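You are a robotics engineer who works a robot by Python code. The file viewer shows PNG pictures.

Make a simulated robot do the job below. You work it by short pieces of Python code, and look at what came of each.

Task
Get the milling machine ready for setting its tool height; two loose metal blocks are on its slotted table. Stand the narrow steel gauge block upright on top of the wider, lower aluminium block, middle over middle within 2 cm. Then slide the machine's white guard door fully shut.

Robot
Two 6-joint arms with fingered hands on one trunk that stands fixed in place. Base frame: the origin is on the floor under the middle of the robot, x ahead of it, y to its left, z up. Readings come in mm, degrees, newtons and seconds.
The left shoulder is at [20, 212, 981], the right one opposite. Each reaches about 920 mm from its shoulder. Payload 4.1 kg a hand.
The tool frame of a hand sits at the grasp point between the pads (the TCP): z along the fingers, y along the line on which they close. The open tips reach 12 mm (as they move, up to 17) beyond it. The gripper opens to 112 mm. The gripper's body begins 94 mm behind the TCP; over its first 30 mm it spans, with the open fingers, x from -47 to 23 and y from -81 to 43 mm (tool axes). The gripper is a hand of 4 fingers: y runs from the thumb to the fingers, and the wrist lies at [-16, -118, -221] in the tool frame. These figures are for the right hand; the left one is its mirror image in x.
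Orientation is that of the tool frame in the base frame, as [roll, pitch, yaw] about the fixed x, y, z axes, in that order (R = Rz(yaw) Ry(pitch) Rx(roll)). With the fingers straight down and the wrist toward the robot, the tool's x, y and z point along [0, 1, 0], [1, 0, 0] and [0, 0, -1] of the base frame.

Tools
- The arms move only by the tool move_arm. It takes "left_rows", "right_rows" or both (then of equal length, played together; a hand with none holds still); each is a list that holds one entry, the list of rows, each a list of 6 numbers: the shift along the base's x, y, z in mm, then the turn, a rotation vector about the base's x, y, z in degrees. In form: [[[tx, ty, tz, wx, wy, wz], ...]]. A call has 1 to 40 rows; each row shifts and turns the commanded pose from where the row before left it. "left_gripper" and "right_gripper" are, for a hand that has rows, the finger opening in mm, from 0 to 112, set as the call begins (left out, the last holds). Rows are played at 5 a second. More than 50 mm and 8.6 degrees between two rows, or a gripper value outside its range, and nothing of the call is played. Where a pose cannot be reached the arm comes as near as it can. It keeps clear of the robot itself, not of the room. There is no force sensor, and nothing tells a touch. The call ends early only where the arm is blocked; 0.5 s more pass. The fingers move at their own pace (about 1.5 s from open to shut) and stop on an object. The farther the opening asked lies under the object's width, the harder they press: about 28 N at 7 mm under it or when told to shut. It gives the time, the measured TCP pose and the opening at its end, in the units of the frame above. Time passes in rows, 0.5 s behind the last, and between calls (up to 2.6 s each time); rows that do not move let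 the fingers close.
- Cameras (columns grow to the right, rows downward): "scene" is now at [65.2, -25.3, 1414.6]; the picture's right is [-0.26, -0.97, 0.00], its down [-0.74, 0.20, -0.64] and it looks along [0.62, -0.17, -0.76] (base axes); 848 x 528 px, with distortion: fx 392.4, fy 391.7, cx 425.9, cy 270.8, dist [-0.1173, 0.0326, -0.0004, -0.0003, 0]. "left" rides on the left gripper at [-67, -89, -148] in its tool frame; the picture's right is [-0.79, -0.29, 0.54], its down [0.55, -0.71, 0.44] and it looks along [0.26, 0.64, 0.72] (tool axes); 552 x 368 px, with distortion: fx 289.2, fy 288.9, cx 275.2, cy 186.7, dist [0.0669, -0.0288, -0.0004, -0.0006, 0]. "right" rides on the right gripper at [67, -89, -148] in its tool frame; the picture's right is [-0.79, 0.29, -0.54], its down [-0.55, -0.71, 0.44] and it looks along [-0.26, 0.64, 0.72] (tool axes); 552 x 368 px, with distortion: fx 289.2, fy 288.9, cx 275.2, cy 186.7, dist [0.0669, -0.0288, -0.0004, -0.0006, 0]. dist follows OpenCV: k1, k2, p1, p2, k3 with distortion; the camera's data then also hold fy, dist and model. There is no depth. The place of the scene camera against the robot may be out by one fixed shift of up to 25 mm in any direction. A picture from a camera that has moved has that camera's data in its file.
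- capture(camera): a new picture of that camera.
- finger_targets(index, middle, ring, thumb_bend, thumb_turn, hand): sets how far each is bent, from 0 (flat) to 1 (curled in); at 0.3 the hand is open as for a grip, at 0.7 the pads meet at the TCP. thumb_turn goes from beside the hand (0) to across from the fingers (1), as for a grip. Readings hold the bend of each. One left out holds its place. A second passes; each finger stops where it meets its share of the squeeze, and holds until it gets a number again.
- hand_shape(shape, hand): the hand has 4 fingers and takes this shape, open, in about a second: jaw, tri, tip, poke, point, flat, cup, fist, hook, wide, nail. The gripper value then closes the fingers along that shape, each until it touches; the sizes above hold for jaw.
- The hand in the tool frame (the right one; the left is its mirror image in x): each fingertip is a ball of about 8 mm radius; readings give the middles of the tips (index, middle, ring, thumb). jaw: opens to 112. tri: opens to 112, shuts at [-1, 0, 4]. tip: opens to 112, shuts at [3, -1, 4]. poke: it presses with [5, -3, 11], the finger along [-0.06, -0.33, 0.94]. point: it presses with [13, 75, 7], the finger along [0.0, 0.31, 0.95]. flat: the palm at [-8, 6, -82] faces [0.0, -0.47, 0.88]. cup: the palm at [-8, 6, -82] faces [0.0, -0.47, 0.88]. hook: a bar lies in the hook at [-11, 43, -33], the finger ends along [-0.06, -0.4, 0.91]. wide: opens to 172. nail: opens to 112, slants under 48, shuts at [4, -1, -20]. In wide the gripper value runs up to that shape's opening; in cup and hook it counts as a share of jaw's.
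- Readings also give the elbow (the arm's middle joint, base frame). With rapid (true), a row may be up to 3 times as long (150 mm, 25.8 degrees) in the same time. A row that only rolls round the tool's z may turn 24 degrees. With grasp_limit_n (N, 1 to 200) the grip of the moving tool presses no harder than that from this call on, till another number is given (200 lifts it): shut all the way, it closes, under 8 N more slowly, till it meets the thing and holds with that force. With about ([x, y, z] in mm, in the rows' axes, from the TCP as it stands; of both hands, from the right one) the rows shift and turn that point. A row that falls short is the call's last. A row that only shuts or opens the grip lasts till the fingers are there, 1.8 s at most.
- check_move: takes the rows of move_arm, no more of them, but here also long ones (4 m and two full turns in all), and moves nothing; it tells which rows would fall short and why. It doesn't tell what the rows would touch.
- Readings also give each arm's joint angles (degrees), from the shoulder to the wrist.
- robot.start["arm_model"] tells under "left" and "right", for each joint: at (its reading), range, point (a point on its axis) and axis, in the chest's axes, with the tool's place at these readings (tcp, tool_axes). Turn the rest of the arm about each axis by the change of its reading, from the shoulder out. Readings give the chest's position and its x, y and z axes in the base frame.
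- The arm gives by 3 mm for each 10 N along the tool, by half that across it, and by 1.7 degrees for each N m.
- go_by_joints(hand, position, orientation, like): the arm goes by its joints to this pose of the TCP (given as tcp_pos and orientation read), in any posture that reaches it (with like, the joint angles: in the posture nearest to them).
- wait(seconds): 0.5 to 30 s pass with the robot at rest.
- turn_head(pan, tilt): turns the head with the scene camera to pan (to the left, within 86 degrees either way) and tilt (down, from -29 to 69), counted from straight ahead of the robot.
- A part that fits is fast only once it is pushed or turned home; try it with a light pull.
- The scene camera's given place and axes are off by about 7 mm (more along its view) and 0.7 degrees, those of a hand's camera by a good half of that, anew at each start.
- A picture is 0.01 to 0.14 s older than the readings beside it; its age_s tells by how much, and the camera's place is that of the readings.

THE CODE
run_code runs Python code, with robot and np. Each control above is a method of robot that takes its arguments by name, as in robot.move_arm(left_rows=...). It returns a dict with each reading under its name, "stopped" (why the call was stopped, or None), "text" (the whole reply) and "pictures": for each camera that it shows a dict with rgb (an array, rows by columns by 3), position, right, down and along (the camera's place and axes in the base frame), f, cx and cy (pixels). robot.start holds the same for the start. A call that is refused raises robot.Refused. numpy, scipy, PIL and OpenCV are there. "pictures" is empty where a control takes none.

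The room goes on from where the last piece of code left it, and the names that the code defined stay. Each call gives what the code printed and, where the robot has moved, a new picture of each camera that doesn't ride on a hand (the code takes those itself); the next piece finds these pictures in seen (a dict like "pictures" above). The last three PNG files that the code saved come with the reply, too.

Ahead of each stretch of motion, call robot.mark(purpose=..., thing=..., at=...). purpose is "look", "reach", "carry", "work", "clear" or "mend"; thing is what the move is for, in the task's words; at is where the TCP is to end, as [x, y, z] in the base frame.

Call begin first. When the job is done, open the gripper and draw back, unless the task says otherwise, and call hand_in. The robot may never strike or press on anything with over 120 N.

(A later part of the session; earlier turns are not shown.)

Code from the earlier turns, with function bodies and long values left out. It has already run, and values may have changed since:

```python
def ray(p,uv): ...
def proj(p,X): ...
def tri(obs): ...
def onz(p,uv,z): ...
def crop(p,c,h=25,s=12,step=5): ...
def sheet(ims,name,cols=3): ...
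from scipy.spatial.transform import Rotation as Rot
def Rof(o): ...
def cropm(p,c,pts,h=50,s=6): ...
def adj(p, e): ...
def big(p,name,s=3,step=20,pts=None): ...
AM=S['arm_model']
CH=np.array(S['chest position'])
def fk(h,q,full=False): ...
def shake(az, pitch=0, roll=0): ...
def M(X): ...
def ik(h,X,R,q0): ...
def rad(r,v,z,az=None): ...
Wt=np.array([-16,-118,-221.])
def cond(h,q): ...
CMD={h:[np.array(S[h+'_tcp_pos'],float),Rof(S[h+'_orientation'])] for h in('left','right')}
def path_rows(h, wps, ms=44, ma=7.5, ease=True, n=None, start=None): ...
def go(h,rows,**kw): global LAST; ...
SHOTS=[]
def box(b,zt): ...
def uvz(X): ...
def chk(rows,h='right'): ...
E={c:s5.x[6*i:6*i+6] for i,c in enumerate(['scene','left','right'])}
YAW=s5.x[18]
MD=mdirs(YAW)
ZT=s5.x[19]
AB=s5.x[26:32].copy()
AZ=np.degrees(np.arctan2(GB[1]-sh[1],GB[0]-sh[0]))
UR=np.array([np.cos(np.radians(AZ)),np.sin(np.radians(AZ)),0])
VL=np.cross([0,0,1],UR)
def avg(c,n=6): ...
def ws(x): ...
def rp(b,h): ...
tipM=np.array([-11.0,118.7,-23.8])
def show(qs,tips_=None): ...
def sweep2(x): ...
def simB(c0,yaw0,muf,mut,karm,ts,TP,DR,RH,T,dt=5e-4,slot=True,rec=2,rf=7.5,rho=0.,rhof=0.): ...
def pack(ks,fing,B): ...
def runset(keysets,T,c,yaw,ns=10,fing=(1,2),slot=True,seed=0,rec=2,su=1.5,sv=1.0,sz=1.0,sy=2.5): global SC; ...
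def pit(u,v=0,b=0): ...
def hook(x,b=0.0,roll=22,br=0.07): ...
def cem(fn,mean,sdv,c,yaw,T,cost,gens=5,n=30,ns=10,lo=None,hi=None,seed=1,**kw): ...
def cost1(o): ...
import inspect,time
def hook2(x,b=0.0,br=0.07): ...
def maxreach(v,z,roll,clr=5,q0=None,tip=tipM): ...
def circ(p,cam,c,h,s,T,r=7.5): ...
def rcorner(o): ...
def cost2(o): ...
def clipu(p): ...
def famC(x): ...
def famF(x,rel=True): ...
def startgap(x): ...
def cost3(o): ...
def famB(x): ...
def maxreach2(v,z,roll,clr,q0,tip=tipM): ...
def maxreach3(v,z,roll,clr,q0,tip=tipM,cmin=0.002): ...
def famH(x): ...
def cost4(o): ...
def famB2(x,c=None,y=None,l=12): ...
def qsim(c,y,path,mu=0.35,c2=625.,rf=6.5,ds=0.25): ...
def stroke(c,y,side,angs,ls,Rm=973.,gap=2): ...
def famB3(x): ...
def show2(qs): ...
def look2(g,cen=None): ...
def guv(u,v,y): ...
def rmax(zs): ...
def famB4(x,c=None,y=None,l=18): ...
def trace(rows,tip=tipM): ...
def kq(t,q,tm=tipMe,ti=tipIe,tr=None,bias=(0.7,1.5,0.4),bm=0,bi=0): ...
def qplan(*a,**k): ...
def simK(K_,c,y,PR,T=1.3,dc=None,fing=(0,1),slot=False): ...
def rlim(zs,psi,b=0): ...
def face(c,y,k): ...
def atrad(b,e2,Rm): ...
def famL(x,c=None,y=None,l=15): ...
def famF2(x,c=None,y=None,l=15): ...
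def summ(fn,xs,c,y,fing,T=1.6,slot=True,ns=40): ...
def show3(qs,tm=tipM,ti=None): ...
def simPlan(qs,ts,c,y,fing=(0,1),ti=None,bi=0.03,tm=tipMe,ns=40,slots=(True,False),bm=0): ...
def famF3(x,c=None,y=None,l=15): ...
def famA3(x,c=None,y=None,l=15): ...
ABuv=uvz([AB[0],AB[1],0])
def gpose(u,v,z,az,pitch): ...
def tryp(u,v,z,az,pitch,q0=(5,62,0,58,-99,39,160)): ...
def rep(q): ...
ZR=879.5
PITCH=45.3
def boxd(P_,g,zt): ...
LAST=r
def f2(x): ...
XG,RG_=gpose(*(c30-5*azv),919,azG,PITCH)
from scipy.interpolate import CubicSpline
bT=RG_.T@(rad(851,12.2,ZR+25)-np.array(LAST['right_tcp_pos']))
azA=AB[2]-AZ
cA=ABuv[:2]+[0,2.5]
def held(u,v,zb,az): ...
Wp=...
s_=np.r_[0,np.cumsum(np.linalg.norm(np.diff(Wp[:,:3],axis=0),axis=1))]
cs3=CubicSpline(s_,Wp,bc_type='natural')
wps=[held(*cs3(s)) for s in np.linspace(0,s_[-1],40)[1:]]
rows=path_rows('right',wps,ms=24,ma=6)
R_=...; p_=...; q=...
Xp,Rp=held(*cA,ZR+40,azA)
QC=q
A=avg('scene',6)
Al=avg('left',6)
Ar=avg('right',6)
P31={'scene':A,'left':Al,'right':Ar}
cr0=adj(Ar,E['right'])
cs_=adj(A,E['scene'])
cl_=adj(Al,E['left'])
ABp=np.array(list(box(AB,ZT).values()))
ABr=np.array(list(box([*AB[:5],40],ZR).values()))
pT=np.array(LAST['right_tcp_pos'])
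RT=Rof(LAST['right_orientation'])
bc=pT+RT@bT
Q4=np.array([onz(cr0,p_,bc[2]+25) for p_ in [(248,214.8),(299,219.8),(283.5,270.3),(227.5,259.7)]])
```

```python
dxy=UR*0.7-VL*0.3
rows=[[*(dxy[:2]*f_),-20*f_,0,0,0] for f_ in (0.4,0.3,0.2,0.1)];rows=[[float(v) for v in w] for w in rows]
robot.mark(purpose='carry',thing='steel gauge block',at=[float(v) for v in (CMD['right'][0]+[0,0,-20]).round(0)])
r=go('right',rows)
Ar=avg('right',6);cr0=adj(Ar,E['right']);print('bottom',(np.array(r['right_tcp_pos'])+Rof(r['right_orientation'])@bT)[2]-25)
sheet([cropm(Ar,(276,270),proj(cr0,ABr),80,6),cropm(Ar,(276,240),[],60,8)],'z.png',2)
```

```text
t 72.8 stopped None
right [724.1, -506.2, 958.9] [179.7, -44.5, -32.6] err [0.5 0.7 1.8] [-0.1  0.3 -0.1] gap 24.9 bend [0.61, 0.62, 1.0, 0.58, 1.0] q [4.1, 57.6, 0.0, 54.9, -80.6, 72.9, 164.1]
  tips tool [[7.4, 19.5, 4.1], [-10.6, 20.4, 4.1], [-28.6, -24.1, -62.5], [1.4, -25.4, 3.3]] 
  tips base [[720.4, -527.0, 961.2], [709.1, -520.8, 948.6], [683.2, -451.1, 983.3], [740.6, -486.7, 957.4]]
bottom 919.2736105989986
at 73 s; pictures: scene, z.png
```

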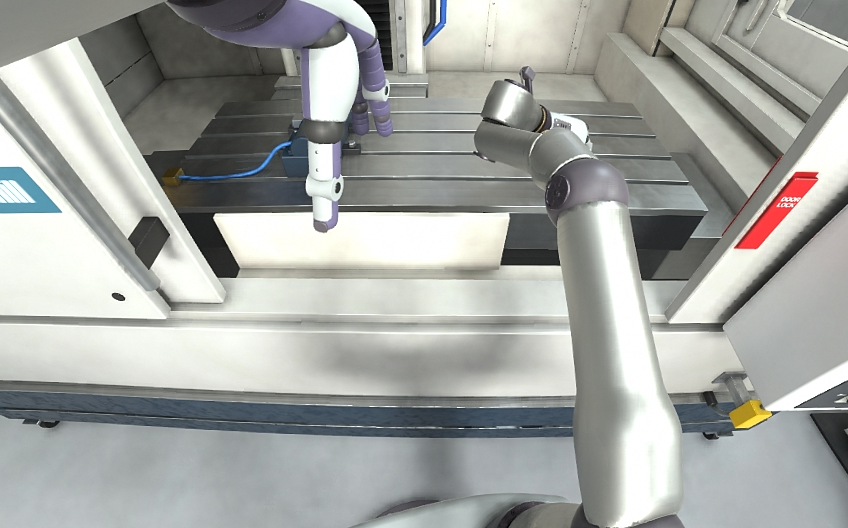

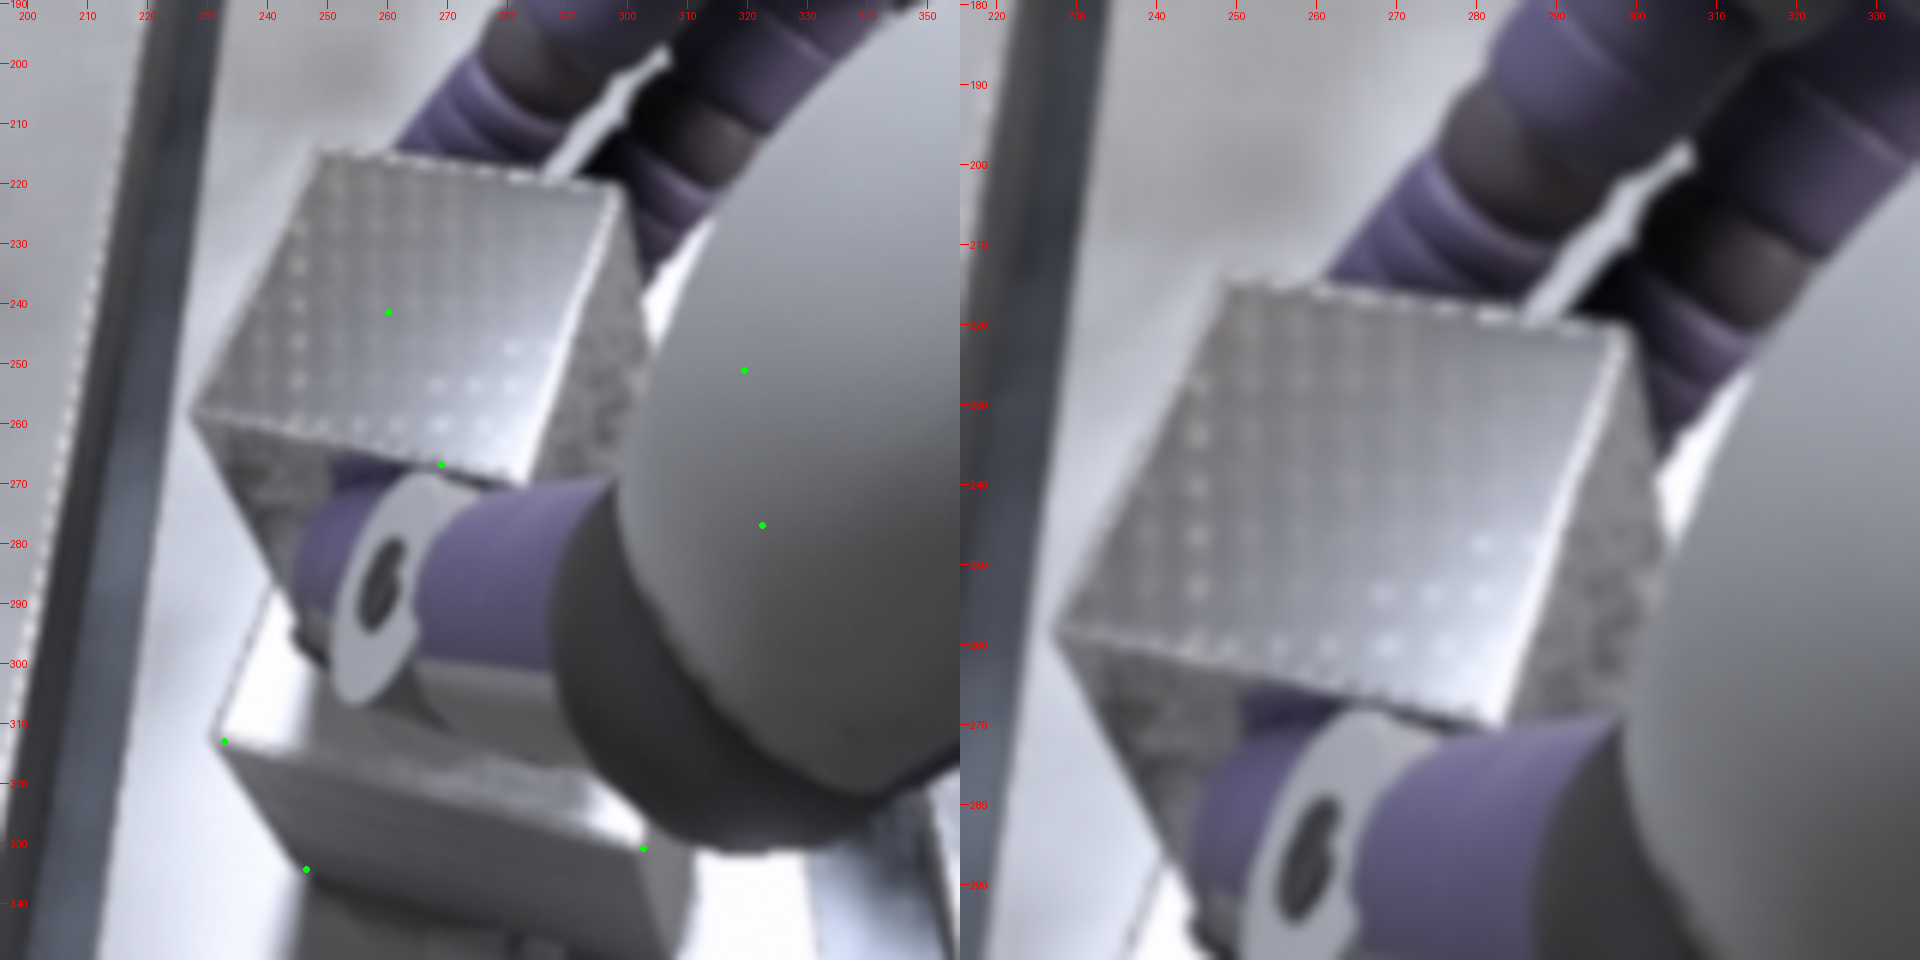

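```python
Xc,Rc=CMD['right'];Xb=Xc-Rc[:,2]*75+[0,0,10];qb,e1_,e2_=ik('right',Xb,Rc,LAST['right_joint angles']);print(e1_,rep(qb))
Rb=shake(AZ+azA,PITCH+5);qb,e1_,e2_=ik('right',Xb,Rb,qb);print(e1_,rep(qb))
rows=path_rows('right',[(Xb,Rb)],ms=24);print(len(rows),chk(rows))
robot.mark(purpose='clear',thing='steel gauge block',at=[float(v) for v in Xb.round(0)])
r=go('right',[[0,0,0,0,0,0]],right_gripper=75)
```

```text
4.397453667591631e-05 q [ -0.  45.   0.  72. -80.  76. 169.] clr 167 c 0.248 elbow [ 373.7 -200.9 1205.1] j5 [ 466.1 -172.3 1197.9] j6 [ 657.1 -118.6 1166.2] cam [ 754.3 -179.6 1172.7]
3.118931789966134e-05 q [ -1.  47.   0.  64. -75.  79. 160.] clr 181 c 0.214 elbow [ 381.2 -192.9 1194.8] j5 [ 474.5 -166.8 1196.6] j6 [ 669.8 -122.6 1180.2] cam [ 767.2 -183.7 1177.1]
5 every row is in reach
right fingertips at the last pose, as now bent (base frame): [[677.0, -499.0, 1022.0], [664.0, -492.0, 1010.0], [641.0, -424.0, 1051.0], [696.0, -458.0, 1019.0]]
t 74.4 stopped None
right [724.4, -506.0, 956.5] [179.8, -44.3, -32.5] err [ 0.8  0.9 -0.6] [0.1 0.4 0.1] gap 76.7 bend [0.43, 0.43, 0.94, 0.43, 0.99] q [4.2, 57.6, 0.0, 55.0, -80.6, 72.8, 164.2]
  tips tool [[10.3, 45.5, 4.9], [-10.8, 45.0, 3.9], [-27.3, -21.4, -46.1], [-0.2, -46.1, 4.1]] 
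  tips base [[709.0, -550.1, 960.3], [695.9, -541.2, 946.3], [692.4, -460.0, 970.4], [751.6, -468.7, 953.3]]
at 74 s; pictures: scene
```

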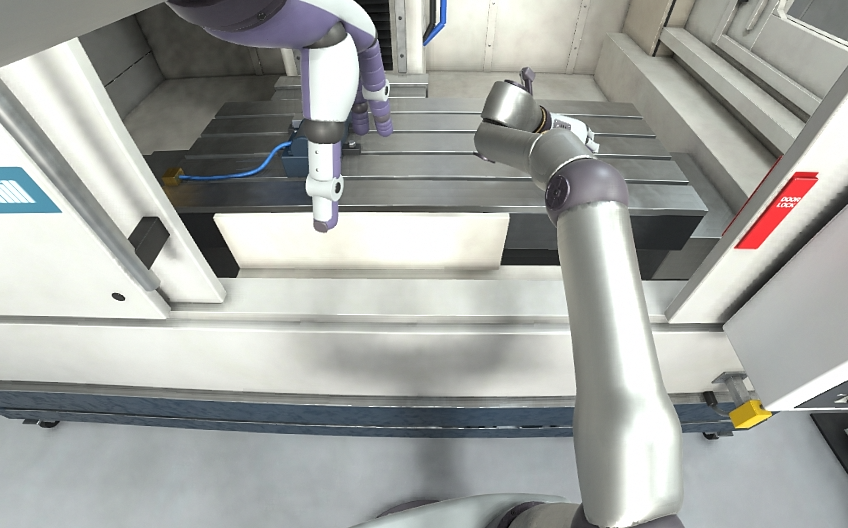

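```python
A=avg('scene',8);Al=avg('left',8);Ar=avg('right',4);P32={'scene':A,'left':Al,'right':Ar};SHOTS.append((P32,LAST))
sheet([crop(A,(120,200),120,4,20),crop(A,(150,265),60,8,10),crop(Al,(110,300),110,4,20),crop(Ar,(276,265),96,5,20)],'z.png',2)
print(LAST['text'])
```

```text
time_s: 74.4
left_tcp_pos: [319.8, -23.6, 1248.5]
left_orientation: [-180.0, 0.0, 66.1]
left_finger_gap: 111.7
left_shape: jaw
left_bend: [0.3, 0.3, 0.3, 0.3, 0.97]
left_fingertips: [[-12.3, 63.6, 4.3], [10.8, 64.5, 4.1], [34.4, 64.3, 0.1], [0.5, -63.9, 1.3]]
left_joint angles: [-66.8, 9.1, 0.0, 87.2, -32.9, 74.6, 43.3]
left_elbow: [56.9, 253.5, 1351.0]
right_tcp_pos: [724.4, -506.0, 956.5]
right_orientation: [179.8, -44.3, -32.5]
right_finger_gap: 76.7
right_shape: tri
right_bend: [0.43, 0.43, 0.94, 0.43, 0.99]
right_fingertips: [[10.3, 45.5, 4.9], [-10.8, 45.0, 3.9], [-27.3, -21.4, -46.1], [-0.2, -46.1, 4.1]]
right_joint angles: [4.2, 57.6, 0.0, 55.0, -80.6, 72.8, 164.2]
right_elbow: [352.4, -290.9, 1130.2]
right joints allow a turn about the tool's z of: [10.0, -80.0]
chest position: [-0.7, -0.0, 980.4]
chest axes: [[1.0, 0.0, 0.0], [0.0, 1.0, 0.0], [0.0, 0.0, 1.0]]
head pan, tilt: [-14.9, 49.9]
at 74 s; pictures: z.png
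```

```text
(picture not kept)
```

```python
cs_=adj(A,E['scene']);cl_=adj(Al,E['left'])
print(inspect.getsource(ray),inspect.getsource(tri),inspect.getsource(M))
def onm(cam,px,ax,val):
    o_=MD@cam['position'];d_=MD@(onz(cam,px,cam['position'][2]-100)-cam['position']);return (o_+d_*(val-o_[ax])/d_[ax]).round(1)
def tri2(c1_,p1_,c2_,p2_):
    A_=np.zeros((3,3));b_=np.zeros(3)
    for c_,p_ in ((c1_,p1_),(c2_,p2_)):
        d_=onz(c_,p_,c_['position'][2]-100)-c_['position'];d_/=np.linalg.norm(d_);N_=np.eye(3)-np.outer(d_,d_);A_+=N_;b_+=N_@c_['position']
    return (MD@np.linalg.solve(A_,b_)).round(1)
print('standoff base',tri2(cs_,(157.5,216.3),cl_,(137.8,334.8)),tri2(cs_,(169.3,234.2),cl_,(157,336)),tri2(cs_,(142.5,216.3),cl_,(127.6,342.5)))
print('standoff front',onm(cs_,(134.4,251.5),1,449),onm(cs_,(148,269.5),1,449))
o_=MD@cs_['position'];print(o_)
for px in [(5,80),(127,238),(160,281),(0,123),(100,241),(143,289)]:
    p_=onm(cs_,px,1,462.5);print(px,p_,np.degrees(np.arctan2(p_[1]-o_[1],p_[0]-o_[0])).round(2))
print('door bottom',onm(cs_,(221,302),0,511),onm(cs_,(226,293),1,435))
sheet([crop(A,(740,230),110,4,20),crop(A,(690,295),50,9,10)],'z.png',2)
```

```text
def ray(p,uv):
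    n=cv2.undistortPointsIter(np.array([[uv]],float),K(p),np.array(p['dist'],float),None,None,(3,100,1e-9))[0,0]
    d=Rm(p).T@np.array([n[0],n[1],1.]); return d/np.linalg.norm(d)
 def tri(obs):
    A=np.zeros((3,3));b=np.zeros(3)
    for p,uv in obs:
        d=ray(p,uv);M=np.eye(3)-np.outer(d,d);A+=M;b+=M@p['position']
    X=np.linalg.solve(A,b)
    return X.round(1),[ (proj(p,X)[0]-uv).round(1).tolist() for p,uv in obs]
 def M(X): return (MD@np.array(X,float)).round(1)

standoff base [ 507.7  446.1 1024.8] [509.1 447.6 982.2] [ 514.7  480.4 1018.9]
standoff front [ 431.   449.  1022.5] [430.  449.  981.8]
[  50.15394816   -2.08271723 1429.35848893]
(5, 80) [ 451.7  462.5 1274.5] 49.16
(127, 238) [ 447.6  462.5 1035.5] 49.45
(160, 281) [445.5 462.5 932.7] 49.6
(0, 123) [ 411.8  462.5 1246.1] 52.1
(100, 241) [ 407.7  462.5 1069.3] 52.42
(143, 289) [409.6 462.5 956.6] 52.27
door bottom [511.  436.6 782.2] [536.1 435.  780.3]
at 74 s; pictures: z.png
```

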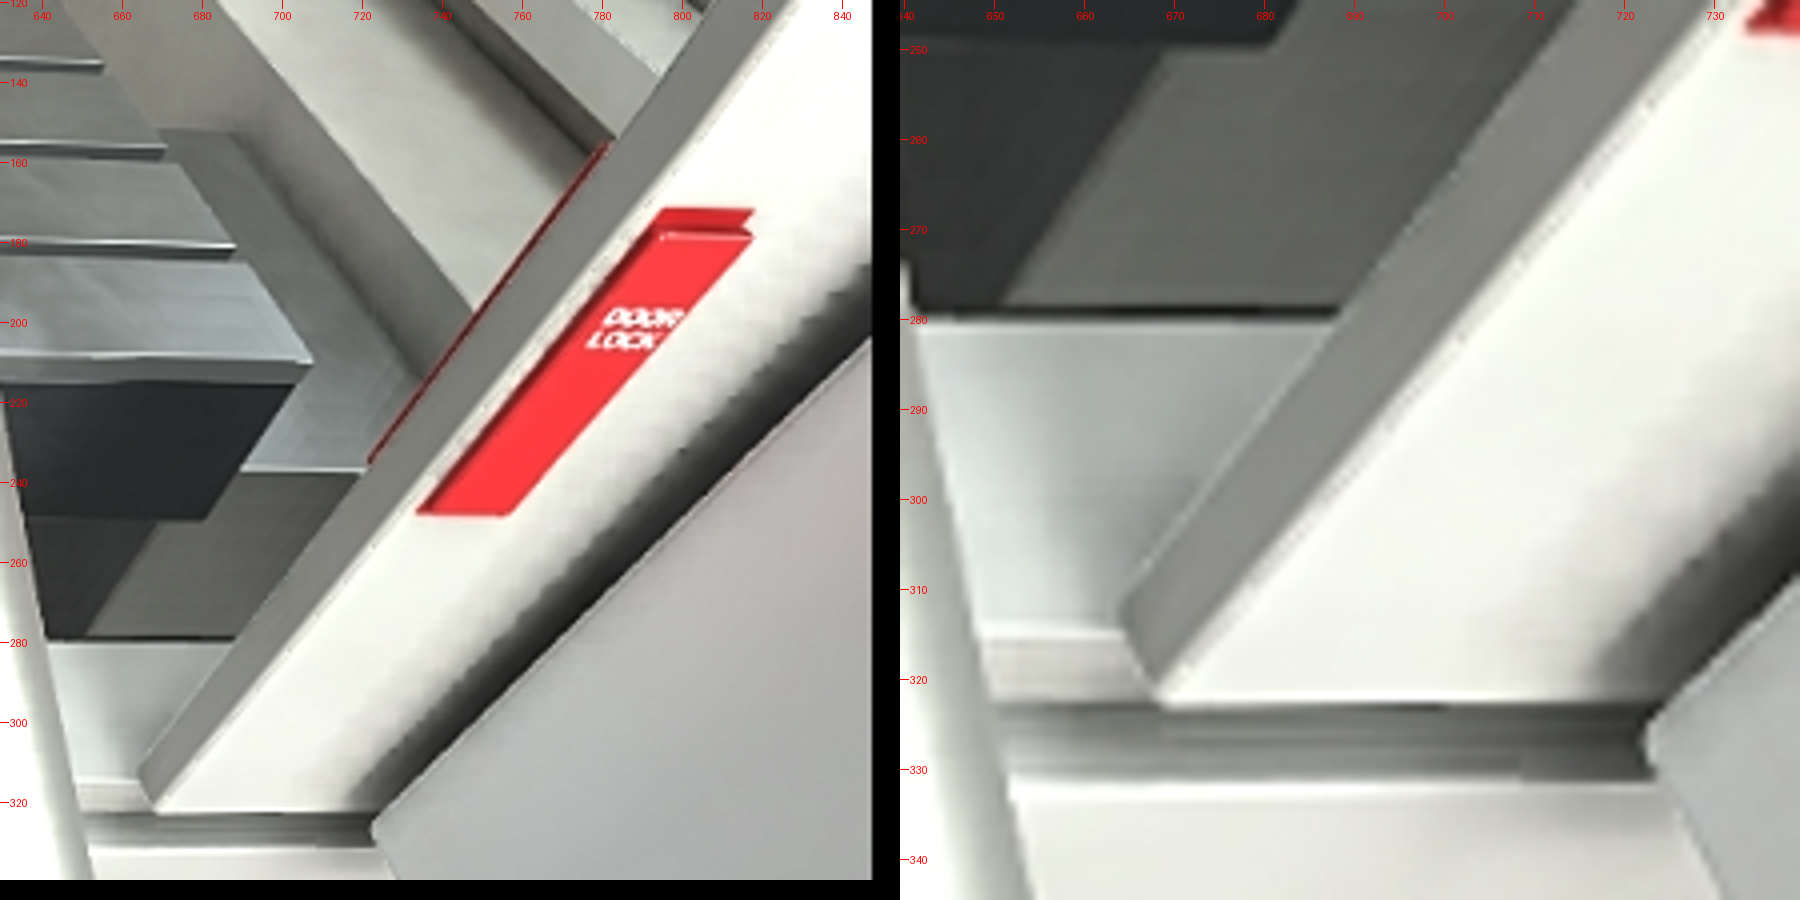

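```python
print(robot.start['arm_model']['left']['range'])
print('pendant',onm(cs_,(722,326),0,465),[onm(cs_,(762,411),1,y_) for y_ in (-570,-590)],'jamb',onm(cs_,(668,322.5),2,783),onm(cs_,(664,313),2,783),'label',onm(cs_,(734,247.5),0,460),onm(cs_,(795,172),0,465),onm(cs_,(817,179),0,455),'red',onm(cs_,(721.5,235),1,-497),onm(cs_,(781,155),1,-497))
def BM(x,y,z): return MD.T@np.array([x,y,z],float)
def mir(p): return np.array(p,float)*[-1,1,1]
aL=mir(tipM-Wt);aL/=np.linalg.norm(aL);nL=np.cross([1,0,0],aL);nL/=np.linalg.norm(nL);print(aL,nL)
def RflatL(psi,pitch,roll=0):
    # hand axis at machine azimuth psi, pitched down, palm facing to the right
    T_=np.c_[aL,nL,np.cross(aL,nL)];W_=np.array([[1,0,0],[0,-1,0],[0,0,-1.]]).T
    return Rot.from_euler('ZYX',[YAW+psi,pitch,roll],degrees=True).as_matrix()@W_@T_.T
cpL=mir(tipM)-aL*28+nL*22.5   # bar centre in the left tool frame
def poseL(y,z,psi,pitch,roll=0): R=RflatL(psi,pitch,roll);return BM(429,y,z)-R@cpL,R
qL0=np.array(LAST['left_joint angles']);print(fk('left',qL0)[0])
def repL(q,h='left'):
    x,R,pp=fk(h,q,True);return f'q {q.round(0)} c {cond(h,q):.2f} elbow {pp[3].round(0)} j5 {pp[4].round(0)} j6 {pp[5].round(0)}'
for q4_ in (60,90,120,147): print(q4_,np.linalg.norm(fk('left',[0,0,0,q4_,90,0,0],True)[2][3]-[19,212,980]).round(0),[np.linalg.norm((lambda a:a[0]+a[1]@mir(Wt))(fk('left',[0,0,0,q4_,q5_,0,0]))-[19,212,980]).round(0) for q5_ in (-90,0,90)])
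q=qL0
for y_,z_,psi,pit_ in [(463,1150,10,45),(300,1150,0,45),(100,1150,-10,45),(-100,1150,-25,40),(-300,1150,-40,30),(-465,1150,-55,20)]:
    X_,R_=poseL(y_,z_,psi,pit_);q,e1_,e2_=ik('left',X_,R_,q);print(y_,round(e1_,1),round(e2_,1),repL(q))
```

```text
[[-129.0, 129.0], [-84.0, 118.0], [0.0, 0.0], [2.0, 147.0], [-164.0, 164.0], [-115.0, 115.0], [-172.0, 172.0]]
pendant [ 465.  -612.   766.8] [array([ 269.6, -570. ,  804.6]), array([ 277.3, -590. ,  782.6])] jamb [ 464.9 -482.4  783. ] [ 488.3 -482.   783. ] label [ 460.  -484.3 1007.5] [ 465.  -489.5 1148.9] [ 455.  -517.2 1145.7] red [ 506.9 -497.   989.4] [ 507.4 -497.  1147.8]
[-0.01622729  0.76819993  0.64000433] [ 0.         -0.64008861  0.76830109]
[ 319.33214453  -23.55273077 1248.75222245]
60 374.0 [np.float64(641.0), np.float64(607.0), np.float64(572.0)]
90 374.0 [np.float64(568.0), np.float64(522.0), np.float64(470.0)]
120 374.0 [np.float64(457.0), np.float64(403.0), np.float64(340.0)]
147 374.0 [np.float64(332.0), np.float64(277.0), np.float64(208.0)]
463 0.0 0.0 q [-7. -0.  0. 93. -3. 47. 80.] c -0.26 elbow [  53.  336. 1332.] j5 [ 144.  337. 1366.] j6 [ 341.  374. 1348.]
300 0.0 0.0 q [-29.  -4.   0. 108. -15.  41. 100.] c -0.24 elbow [  29.  335. 1333.] j5 [ 113.  296. 1363.] j6 [ 308.  250. 1348.]
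100 0.0 0.0 q [-53.   4.   0. 112. -28.  36. 125.] c -0.22 elbow [  57.  290. 1344.] j5 [ 116.  215. 1364.] j6 [ 270.   88. 1348.]
-100 0.0 0.0 q [-67.  19.   0. 105. -30.  26. 129.] c -0.16 elbow [  81.  194. 1349.] j5 [ 119.  106. 1359.] j6 [ 238.  -53. 1330.]
-300 0.0 0.0 q [-74.  38.   0.  91. -31.  13. 125.] c -0.06 elbow [  90.   74. 1321.] j5 [ 116.  -19. 1326.] j6 [ 215. -190. 1290.]
-465 0.0 0.0 q [-76.  60.   0.  51.  16.  20.  73.] c -0.19 elbow [ 101.  -46. 1239.] j5 [ 124. -134. 1273.] j6 [ 223. -306. 1245.]
at 74 s; pictures: none, as the robot has not moved
```

```python
def Rdoor(phi,pitch,down=True):
    R=shake(YAW+phi,pitch);return R@np.diag([-1,-1,1.]) if down else R
def poseR(y,z,phi,pitch,down=True): R=Rdoor(phi,pitch,down);return BM(429,y,z),R
def segd(a,b,p): t=np.clip((p-a)@(b-a)/((b-a)@(b-a)),0,1);return np.linalg.norm(a+t*(b-a)-p)
HEAD=np.array([-10,0,1380.])
def repR(q):
    x,R,pp=fk('right',q,True);hd=min(segd(pp[1],pp[3],HEAD),segd(pp[3],pp[4],HEAD),segd(pp[4],pp[5],HEAD))
    return f'q {q.round(0)} c {cond("right",q):.2f} head {hd:.0f} elbow {pp[3].round(0)} j6 {pp[5].round(0)} M j6 {M(pp[5]).round(0)} M elbow {M(pp[3]).round(0)}'
for down,z_,pit_,phis in ((True,1150,35,(25,15,5,-5,-15,-25)),(True,1100,20,(25,15,5,-5,-15,-25)),(False,1100,45,(75,65,55,40,20,0))):
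    print(down,z_,pit_);q=np.array([-40,60,0,70,-20,40,-20.]) if down else np.array([-40,60,0,70,-90,20,150.])
    for y_,phi in zip((463,300,100,-100,-300,-465),phis):
        X_,R_=poseR(y_,z_,phi,pit_,down);q,e1_,e2_=ik('right',X_,R_,q);print('  ',y_,round(e1_,1),round(e2_,1),repR(q))
```

```text
True 1150 35
   463 0.0 0.0 q [-58.  53.   0.  59. -28.  24. -47.] c 0.12 head 234 elbow [ 188.  -27. 1258.] j6 [ 387.  187. 1291.] M j6 [ 323.  283. 1290.] M elbow [ 189.   24. 1258.]
   300 0.0 0.0 q [-49.  26.   0. 107. -99.  13.  24.] c 0.08 head 243 elbow [ 149. -181. 1330.] j6 [ 321.   59. 1291.] M j6 [ 294.  141. 1291.] M elbow [ 192. -136. 1330.]
   100 0.0 0.0 q [ -39.    0.    0.  132. -108.   15.   31.] c 0.09 head 273 elbow [  49. -317. 1338.] j6 [ 250. -103. 1291.] M j6 [ 268.  -33. 1291.] M elbow [ 132. -292. 1338.]
   -100 0.0 0.0 q [-28. -24.   0. 141. -65.  16. -15.] c 0.10 head 328 elbow [ -84. -386. 1295.] j6 [ 185. -261. 1291.] M j6 [ 248. -203. 1290.] M elbow [  21. -395. 1295.]
   -300 0.0 0.0 q [  15.  -30.    0.  118.   25.   36. -119.] c 0.09 head 318 elbow [-130. -291. 1314.] j6 [ 126. -418. 1290.] M j6 [ 232. -370. 1290.] M elbow [ -48. -315. 1314.]
   -465 0.0 0.0 q [  63.  -16.    0.   96.   54.   64. -152.] c 0.26 head 281 elbow [ -13. -280. 1347.] j6 [  83. -541. 1290.] M j6 [ 223. -500. 1290.] M elbow [  62. -273. 1347.]
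True 1100 20
   463 0.0 0.0 q [ -47.   50.    0.   82. -163.   12.   73.] c 0.12 head 281 elbow [ 232.  -74. 1256.] j6 [ 357.  182. 1191.] M j6 [ 296.  270. 1191.] M elbow [ 243.  -10. 1256.]
   300 0.0 0.0 q [ -42.   30.    0.  116. -161.   29.   73.] c 0.23 head 268 elbow [ 179. -181. 1317.] j6 [ 290.   59. 1191.] M j6 [ 264.  133. 1191.] M elbow [ 220. -127. 1317.]
   100 0.0 0.0 q [ -29.    5.    0.  142. -168.   33.   76.] c 0.19 head 294 elbow [  79. -307. 1337.] j6 [ 220.  -97. 1191.] M j6 [ 238.  -35. 1191.] M elbow [ 158. -275. 1337.]
   -100 0.0 0.0 q [  -0.  -21.    0.  140. -236.   13.  133.] c 0.08 head 332 elbow [ -82. -336. 1318.] j6 [ 156. -250. 1191.] M j6 [ 217. -200. 1191.] M elbow [  10. -346. 1318.]
   -300 0.0 0.0 q [  47.  -27.    0.  129. -283.   48.  170.] c 0.18 head 249 elbow [ -73. -238. 1342.] j6 [ 100. -403. 1191.] M j6 [ 203. -362. 1191.] M elbow [  -7. -249. 1342.]
   -465 0.0 0.0 q [  76.  -14.    0.  112. -282.   68.  168.] c 0.33 head 292 elbow [   7. -291. 1346.] j6 [  60. -521. 1191.] M j6 [ 196. -487. 1191.] M elbow [  83. -279. 1346.]
False 1100 45
   463 0.0 0.0 q [-60.  57.   0.  67. -69.  49. 141.] c 0.18 head 241 elbow [ 186.   -1. 1240.] j6 [ 349.  247. 1245.] M j6 [ 271.  331. 1245.] M elbow [ 180.   48. 1240.]
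   300 0.0 0.0 q [-57.  34.   0. 107. -83.  51. 167.] c 0.26 head 210 elbow [ 149. -125. 1320.] j6 [ 294.  124. 1245.] M j6 [ 251.  198. 1245.] M elbow [ 177.  -81. 1320.]
   100 0.0 0.0 q [-51.   9.   0. 136. -87.  55. 175.] c 0.29 head 239 elbow [  80. -267. 1345.] j6 [ 235.  -33. 1245.] M j6 [ 236.   30. 1245.] M elbow [ 148. -236. 1345.]
   -100 0.0 0.0 q [-39. -14.   0. 150. -84.  60. 169.] c 0.28 head 288 elbow [ -24. -372. 1316.] j6 [ 185. -173. 1245.] M j6 [ 224. -118. 1245.] M elbow [  75. -365. 1316.]
   -300 0.0 0.0 q [ -4. -30.   0. 151. -91.  49. 158.] c 0.18 head 337 elbow [-133. -338. 1298.] j6 [ 157. -299. 1245.] M j6 [ 230. -246. 1245.] M elbow [ -39. -361. 1298.]
   -465 0.0 0.0 q [  38.  -26.    0.  142. -105.   28.  165.] c 0.12 head 271 elbow [ -83. -258. 1337.] j6 [ 160. -403. 1245.] M j6 [ 261. -347. 1245.] M elbow [ -11. -270. 1337.]
at 74 s; pictures: none, as the robot has not moved
```

```python
ps=avg('scene',3);big(ps,'s.png',2,40)
pr=avg('right',3);big(pr,'r.png',2,40)
pl=avg('left',3);big(pl,'l.png',2,40)
print({k:v for k,v in LAST.items() if k not in('pictures','text')})
print(AM['right'])
print(CH,HEAD)
```

```text
{'stopped': None, 'time_s': 74.4, 'left_tcp_pos': [319.8, -23.6, 1248.5], 'left_orientation': [-180.0, 0.0, 66.1], 'left_finger_gap': 111.7, 'left_shape': 'jaw', 'left_bend': [0.3, 0.3, 0.3, 0.3, 0.97], 'left_fingertips': [[-12.3, 63.6, 4.3], [10.8, 64.5, 4.1], [34.4, 64.3, 0.1], [0.5, -63.9, 1.3]], 'left_joint angles': [-66.8, 9.1, 0.0, 87.2, -32.9, 74.6, 43.3], 'left_elbow': [56.9, 253.5, 1351.0], 'right_tcp_pos': [724.4, -506.0, 956.5], 'right_orientation': [179.8, -44.3, -32.5], 'right_finger_gap': 76.7, 'right_shape': 'tri', 'right_bend': [0.43, 0.43, 0.94, 0.43, 0.99], 'right_fingertips': [[10.3, 45.5, 4.9], [-10.8, 45.0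, 3.9], [-27.3, -21.4, -46.1], [-0.2, -46.1, 4.1]], 'right_joint angles': [4.2, 57.6, 0.0, 55.0, -80.6, 72.8, 164.2], 'right_elbow': [352.4, -290.9, 1130.2], "right joints allow a turn about the tool's z of": [10.0, -80.0], 'chest position': [-0.7, -0.0, 980.4], 'chest axes': [[1.0, 0.0, 0.0], [0.0, 1.0, 0.0], [0.0, 0.0, 1.0]], 'head pan, tilt': [-14.9, 49.9]}
{'at': [-37.94, -15.59, 0.0, 90.37, -47.38, 93.13, 47.45], 'range': [[-129.0, 129.0], [-84.0, 118.0], [0.0, 0.0], [2.0, 147.0], [-164.0, 164.0], [-115.0, 115.0], [-172.0, 172.0]], 'point': [[20.0, -156.6, -151.4], [20.0, -211.9, 0.0], [-3.7, -266.1, 94.7], [-31.3, -375.8, 332.3], [29.6, -351.3, 403.6], [191.4, -315.7, 517.3], [229.9, -332.7, 461.4]], 'axis': [[0.0, 0.3429, -0.9394], [-0.6149, 0.7408, 0.2704], [0.0, 0.0, 0.0], [-0.6149, 0.7408, 0.2704], [0.761, 0.4673, 0.45], [-0.264, 0.8567, -0.4432], [0.5503, -0.2436, -0.7987]], 'slides': [False, False, False, False, False, False, False], 'tcp': [306.2, -348.4, 295.9], 'tool_axes': [[0.4051, 0.9143, 0.0002], [0.9143, -0.4051, -0.0001], [0.0, 0.0002, -1.0]]}
[ -0.7  -0.  980.4] [ -10.    0. 1380.]
at 74 s; pictures: s.png, r.png, l.png
```

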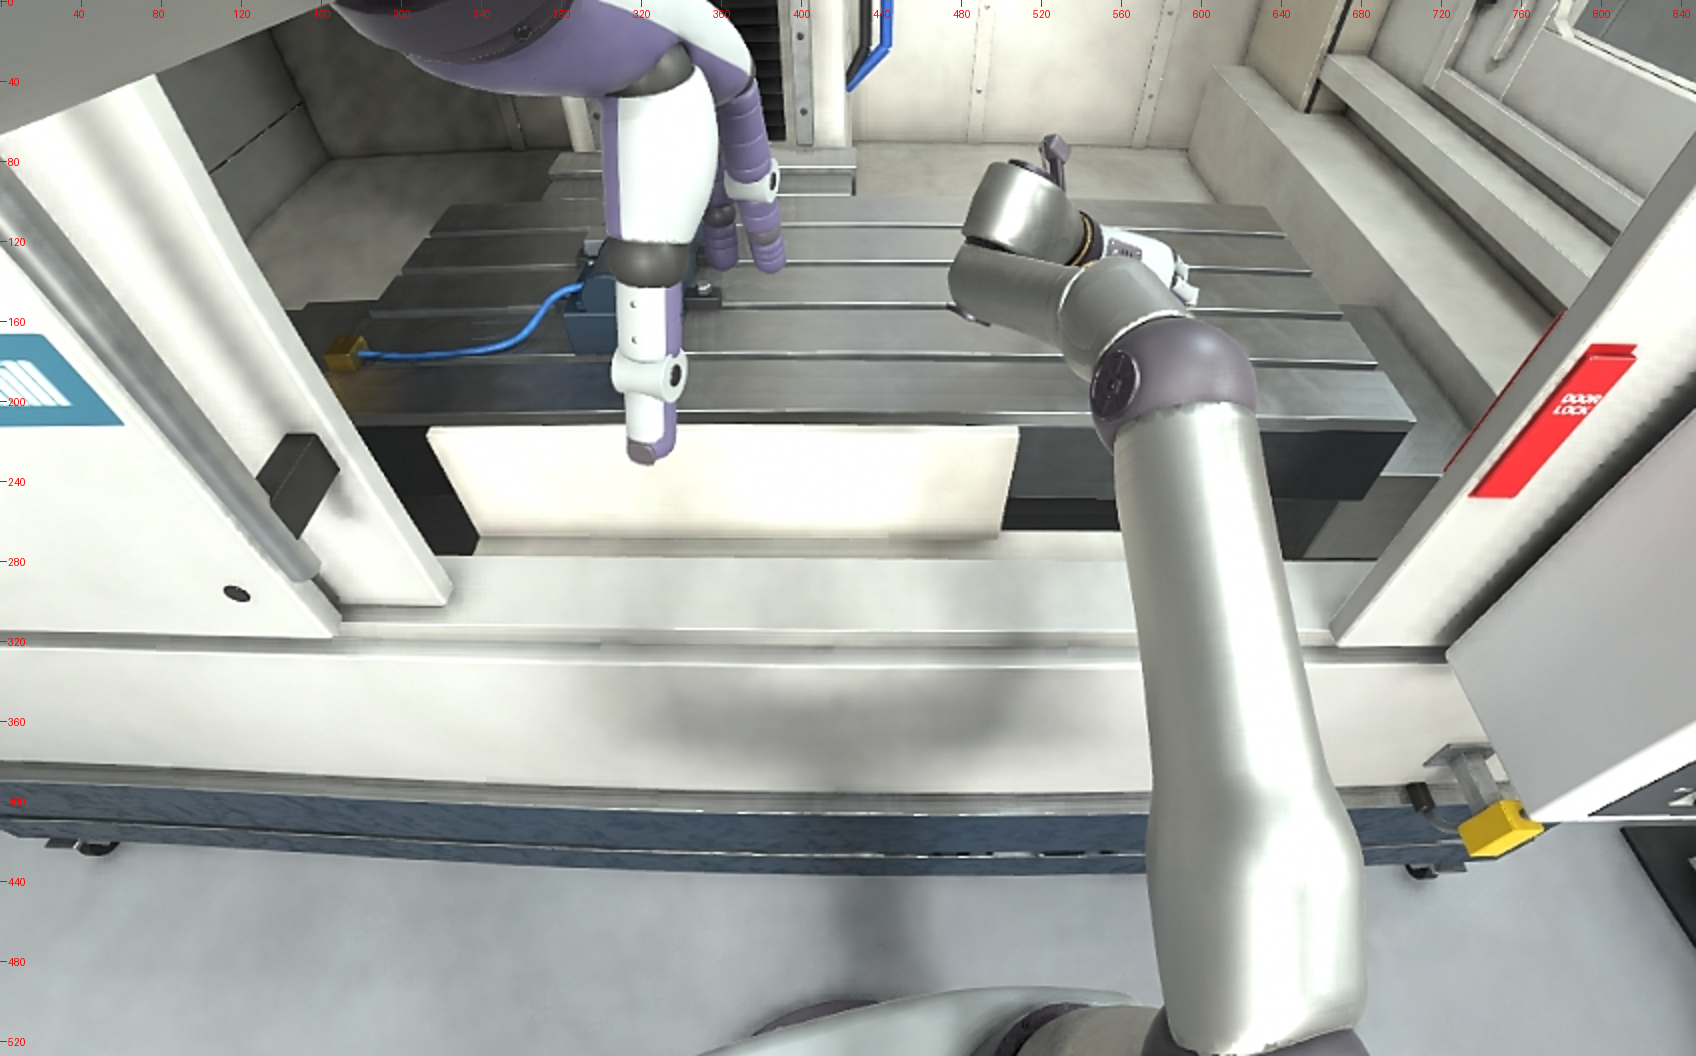

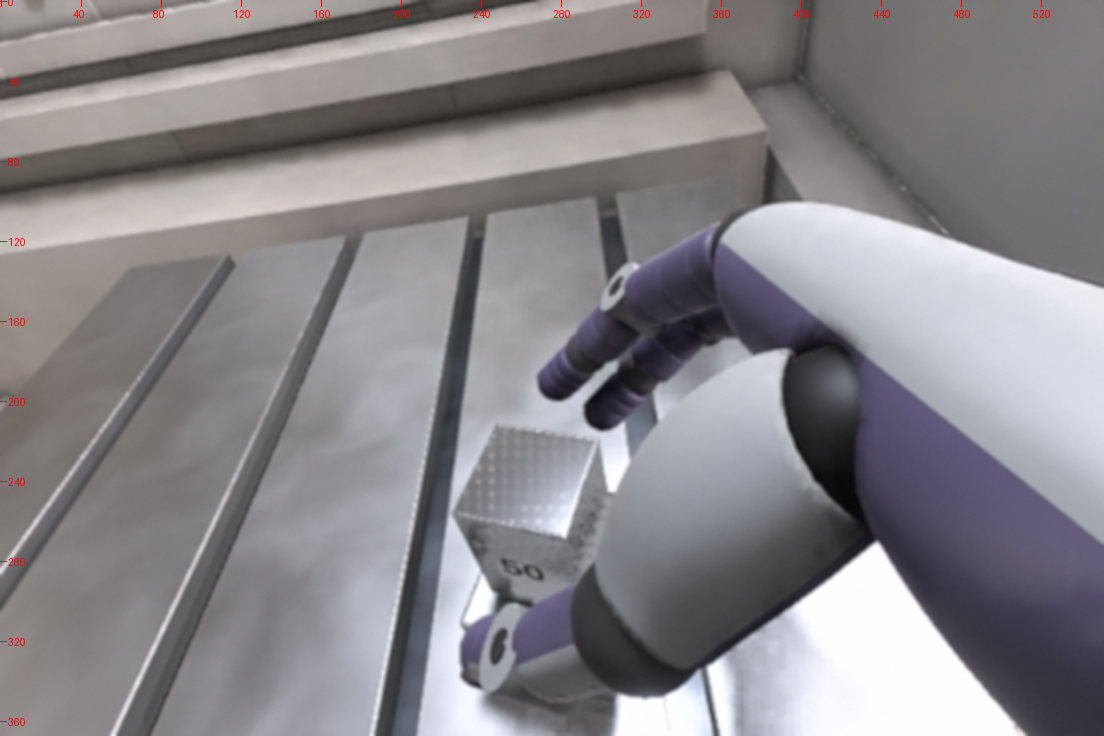

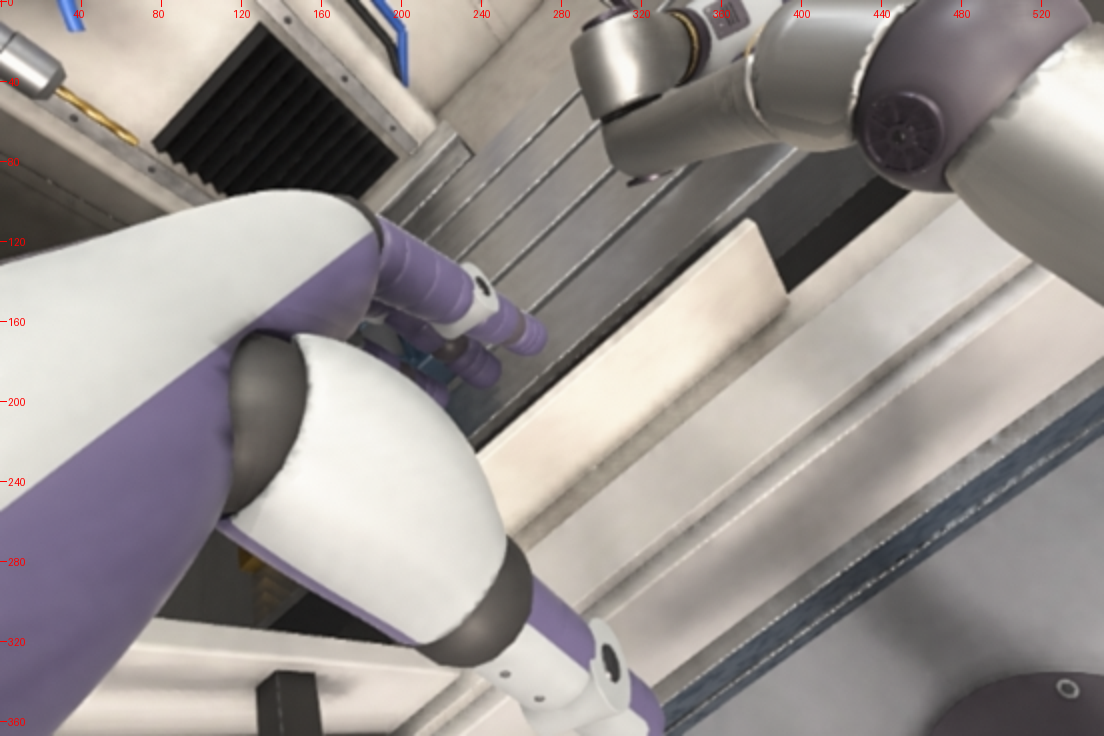

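```python
QC=np.array(LAST['right_joint angles'],float)
RG=np.array(AM['right']['range'],float)
def marg(q,h='right'):
    rg=np.array(AM[h]['range'],float);m=np.minimum(q-rg[:,0],rg[:,1]-q);m[2]=999;return m
def sweep(z,pitch,phis,down,q0,ys=np.linspace(463,-470,11)):
    qs=[];q=np.array(q0,float)
    for y in ys[::-1]:
        phi=np.interp(y,np.linspace(-470,463,len(phis)),phis[::-1])
        X,R=poseR(y,z,phi,pitch,down);q,e1,e2=ik('right',X,R,q)
        if e1>1 or e2>.5: return None
        qs.append(q)
    return np.array(qs[::-1])
import time;t0=time.time()
for z in (1100,1150,1200,1230):
  for pitch in (35,45,55):
    for phis in ([75,37,0],[60,20,-20],[45,15,-15],[60,35,-10]):
        qs=sweep(z,pitch,phis,False,[-20,10,0,120,-70,70,150])
        if qs is None: print(z,pitch,phis,'none');continue
        m=np.array([marg(q) for q in qs]).min(0)
        print(z,pitch,phis,'marg',m.round(0)[[0,1,3,4,5,6]],'q6min',abs(qs[:,5]).min().round(),'travel',abs(np.diff(qs,axis=0)).sum(0).round())
print(time.time()-t0)
```

```text
1100 35 [75, 37, 0] marg [ 66.  53. -12. -30.  45. -78.] q6min 8.0 travel [120.  89.   0. 101. 120.  91. 110.]
1100 35 [60, 20, -20] marg [ 67.  58.  -8.  59.  28. -32.] q6min 59.0 travel [85. 81.  0. 93. 46. 56. 49.]
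1100 35 [45, 15, -15] marg [ 63.  41.  -8.  51.  27. -34.] q6min 49.0 travel [ 96.  99.   0. 127.  50.  50.  65.]
1100 35 [60, 35, -10] marg [ 67.  57. -11.  41.  40. -26.] q6min 38.0 travel [101.  90.   0. 100.  49.  53.  50.]
1100 45 [75, 37, 0] marg [69. 55. -4. 58. 43. -8.] q6min 26.0 travel [100.  89.   0.  94.  45.  68.  61.]
1100 45 [60, 20, -20] marg [ 65.  51.   0.  75.  28. -18.] q6min 63.0 travel [ 80.  86.   0. 106.  35.  43.  63.]
1100 45 [45, 15, -15] none
1100 45 [60, 35, -10] marg [ 65.  51.  -3.  68.  38. -10.] q6min 47.0 travel [ 89.  94.   0. 111.  35.  45.  52.]
1100 55 [75, 37, 0] marg [68. 51.  3. 83. 40.  7.] q6min 43.0 travel [ 87.  94.   0. 112.  30.  53.  75.]
1100 55 [60, 20, -20] none
1100 55 [45, 15, -15] none
1100 55 [60, 35, -10] none
1150 35 [75, 37, 0] marg [ 70.  51.  -3.  35.  41. -16.] q6min 13.0 travel [110.  88.   0.  88.  65.  91.  69.]
1150 35 [60, 20, -20] marg [ 65.  57.   1.  69.  23. -22.] q6min 63.0 travel [78. 84.  0. 95. 37. 58. 54.]
1150 35 [45, 15, -15] none
1150 35 [60, 35, -10] marg [ 65.  55.  -2.  61.  35. -16.] q6min 44.0 travel [ 90.  92.   0. 100.  36.  54.  49.]
1150 45 [75, 37, 0] marg [68. 54.  5. 80. 37.  2.] q6min 38.0 travel [88. 91.  0. 97. 30. 63. 67.]
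1150 45 [60, 20, -20] none
1150 45 [45, 15, -15] none
1150 45 [60, 35, -10] none
1150 55 [75, 37, 0] none
1150 55 [60, 20, -20] none
1150 55 [45, 15, -15] none
1150 55 [60, 35, -10] none
1200 35 [75, 37, 0] marg [68. 51.  6. 74. 35. -3.] q6min 32.0 travel [90. 89.  0. 88. 31. 80. 57.]
1200 35 [60, 20, -20] marg [ 64.  51.  10.  76.  17. -14.] q6min 69.0 travel [ 72.  90.   0. 107.  33.  55.  62.]
1200 35 [45, 15, -15] none
1200 35 [60, 35, -10] marg [64. 51.  7. 74. 29. -6.] q6min 53.0 travel [ 81.  97.   0. 111.  28.  55.  54.]
1200 45 [75, 37, 0] none
1200 45 [60, 20, -20] none
1200 45 [45, 15, -15] none
1200 45 [60, 35, -10] none
1200 55 [75, 37, 0] none
1200 55 [60, 20, -20] none
1200 55 [45, 15, -15] none
1200 55 [60, 35, -10] none
1230 35 [75, 37, 0] marg [  73.   53.   13.  -91.   34. -153.] q6min 25.0 travel [108.  94.   0.  97.  78.  83. 107.]
1230 35 [60, 20, -20] none
1230 35 [45, 15, -15] none
1230 35 [60, 35, -10] none
1230 45 [75, 37, 0] none
1230 45 [60, 20, -20] none
1230 45 [45, 15, -15] none
1230 45 [60, 35, -10] none
1230 55 [75, 37, 0] none
1230 55 [60, 20, -20] none
1230 55 [45, 15, -15] none
1230 55 [60, 35, -10] none
13.198858737945557
at 74 s; pictures: none, as the robot has not moved
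```

```python
def sweep2(z,pitch,phis,down,q0,ys=np.linspace(463,-470,11)):
    qs=[];q=np.array(q0,float)
    for y in ys:
        phi=np.interp(y,np.linspace(-470,463,len(phis)),phis[::-1])
        X,R=poseR(y,z,phi,pitch,down);q,e1,e2=ik('right',X,R,q)
        if e1>1 or e2>.5: return None
        qs.append(q)
    return np.array(qs)
t0=time.time()
for z in (1100,1150,1200,1240):
  for pitch in (15,30,45,55):
    for phis in ([20,-5,-25],[0,-15,-30],[10,-25,-45]):
        qs=sweep2(z,pitch,phis,True,[60,40,0,70,-40,40,20])
        if qs is None: print(z,pitch,phis,'none');continue
        m=np.array([marg(q) for q in qs]).min(0)
        print(z,pitch,phis,'marg',m.round(0)[[0,1,3,4,5,6]],'q6min',abs(qs[:,5]).min().round(),'travel',abs(np.diff(qs,axis=0)).sum(0).round(),'q0',qs[0].round(),'q1',qs[-1].round())
print(time.time()-t0)
```

```text
1100 15 [20, -5, -25] none
1100 15 [0, -15, -30] none
1100 15 [10, -25, -45] marg [-107.   17. -154.  -77.   53. -141.] q6min 2.0 travel [113. 101.   0. 112. 314. 145. 290.] q0 [-236.  -67.    0.  301.   68.   29.   27.] q1 [-123.   10.    0.  235. -241.  -37.  313.]
1100 30 [20, -5, -25] marg [-109.   19. -163.   34.   44.  131.] q6min 3.0 travel [140.  98.   0. 104.  81. 101. 116.] q0 [-238.  -65.    0.  310.  130.   22.  -28.] q1 [-98.   2.   0. 257.  70. -71.  -7.]
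1100 30 [0, -15, -30] none
1100 30 [10, -25, -45] none
1100 45 [20, -5, -25] marg [69. 57.  4. 66. 51. 27.] q6min 15.0 travel [118.  99.   0. 137. 219.  67. 251.] q0 [-57.  57.   0.  53. -23.  32. -44.] q1 [  60.  -11.    0.   96.   47.   64. -145.]
1100 45 [0, -15, -30] marg [68. 55.  2. 69. 58. 31.] q6min 19.0 travel [119. 108.   0. 142. 186.  61. 228.] q0 [-61.  63.   0.  49. -50.  42.  -7.] q1 [  58.  -14.    0.   99.   46.   57. -141.]
1100 45 [10, -25, -45] marg [70. 53.  0. 72. 76. 53.] q6min 19.0 travel [104. 100.   0. 129. 176.  56. 225.] q0 [-59.  59.   0.  55. -41.  34. -21.] q1 [  45.  -20.    0.  109.   33.   34. -119.]
1100 55 [20, -5, -25] none
1100 55 [0, -15, -30] none
1100 55 [10, -25, -45] marg [71. 46.  9. 92. 56. 67.] q6min 29.0 travel [103. 110.   0. 157. 150.  57. 201.] q0 [-58.  72.   0.  17. -19.  59. -39.] q1 [  45.  -16.    0.  101.   25.   45. -105.]
1150 15 [20, -5, -25] none
1150 15 [0, -15, -30] none
1150 15 [10, -25, -45] none
1150 30 [20, -5, -25] marg [-100.   21. -184.   97.   40.   32.] q6min 20.0 travel [131.  99.   0. 109. 136.  73. 165.] q0 [-229.  -63.    0.  331.  -17.  -36.  113.] q1 [-98.   5.   0. 265.  67. -75.   4.]
1150 30 [0, -15, -30] marg [65. 48. -1. 58. 57. 13.] q6min 11.0 travel [126. 113.   0. 135. 198.  80. 237.] q0 [-62.  59.   0.  59. -75.  40.   6.] q1 [  64.  -19.    0.  102.   60.   58. -159.]
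1150 30 [10, -25, -45] marg [ 66.  49.  -1.  61.  63. 129.] q6min 12.0 travel [122.  96.   0.  95.  51. 111.  87.] q0 [-59.  54.   0.  69. -77.  28.   5.] q1 [ 63. -28.   0. 134. -95. -35.  -6.]
1150 45 [20, -5, -25] marg [71. 55. 15. 99. 47. 36.] q6min 22.0 travel [116. 106.   0. 145. 156.  72. 190.] q0 [-58.  63.   0.  31. -17.  48. -51.] q1 [  57.  -13.    0.   88.   43.   68. -136.]
1150 45 [0, -15, -30] none
1150 45 [10, -25, -45] marg [68. 52. 10. 87. 65. 68.] q6min 29.0 travel [100. 106.   0. 141. 145.  53. 195.] q0 [-61.  66.   0.  29. -30.  50. -36.] q1 [  39.  -22.    0.  103.   20.   39. -104.]
1150 55 [20, -5, -25] none
1150 55 [0, -15, -30] none
1150 55 [10, -25, -45] none
1200 15 [20, -5, -25] marg [-110.   23. -164.  -87.   41.    9.] q6min 16.0 travel [132. 107.   0. 119. 231.  78. 237.] q0 [-239.  -61.    0.  311.  106.   20.  -15.] q1 [-106.   11.    0.  282.  251.   74. -163.]
1200 15 [0, -15, -30] marg [-115.   11. -184.  -84.   50.   11.] q6min 16.0 travel [134. 114.   0. 138. 203.  85. 225.] q0 [-244.  -73.    0.  331.  105.   46.  -12.] q1 [-110.   13.    0.  279.  248.   65. -161.]
1200 15 [10, -25, -45] marg [-113.   18. -170.   61.   55.  146.] q6min 12.0 travel [124.  98.   0.  95.  35. 125.  71.] q0 [-242.  -66.    0.  317.  103.   32.   -9.] q1 [-117.   18.    0.  249.   88.  -38.   -9.]
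1200 30 [20, -5, -25] marg [-101.   19. -197.   99.   36.   40.] q6min 32.0 travel [132. 102.   0. 107. 121.  64. 140.] q0 [-230.  -65.    0.  344.  -14.  -48.  110.] q1 [-98.   7.   0. 274.  65. -79.  13.]
1200 30 [0, -15, -30] marg [65. 48.  9. 72. 56. 25.] q6min 25.0 travel [124. 118.   0. 147. 179.  60. 219.] q0 [-64.  65.   0.  35. -58.  49. -16.] q1 [  59.  -21.    0.   94.   53.   59. -147.]
1200 30 [10, -25, -45] marg [-105.   15. -206.  100.   57.    9.] q6min 31.0 travel [124. 101.   0. 103. 160.  64. 176.] q0 [-234.  -69.    0.  353.  -28.  -55.  123.] q1 [-110.   16.    0.  263.   61.  -50.   26.]
1200 45 [20, -5, -25] none
1200 45 [0, -15, -30] none
1200 45 [10, -25, -45] none
1200 55 [20, -5, -25] none
1200 55 [0, -15, -30] none
1200 55 [10, -25, -45] none
1240 15 [20, -5, -25] marg [-103.   24. -187.   86.   36.   28.] q6min 22.0 travel [135. 102.   0. 103. 168.  74. 179.] q0 [-232.  -60.    0.  334.  -26.  -32.  111.] q1 [-97.   9.   0. 267.  78. -79.  -2.]
1240 15 [0, -15, -30] none
1240 15 [10, -25, -45] marg [-114.   17. -183.  -22.   54.   67.] q6min 23.0 travel [ 91.  97.   0. 112. 131.  65. 164.] q0 [-243.  -67.    0.  330.  116.   38.  -26.] q1 [-152.   22.    0.  269.  186.   25. -105.]
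1240 30 [20, -5, -25] none
1240 30 [0, -15, -30] none
1240 30 [10, -25, -45] none
1240 45 [20, -5, -25] none
1240 45 [0, -15, -30] none
1240 45 [10, -25, -45] none
1240 55 [20, -5, -25] none
1240 55 [0, -15, -30] none
1240 55 [10, -25, -45] none
10.471452474594116
at 74 s; pictures: none, as the robot has not moved
```

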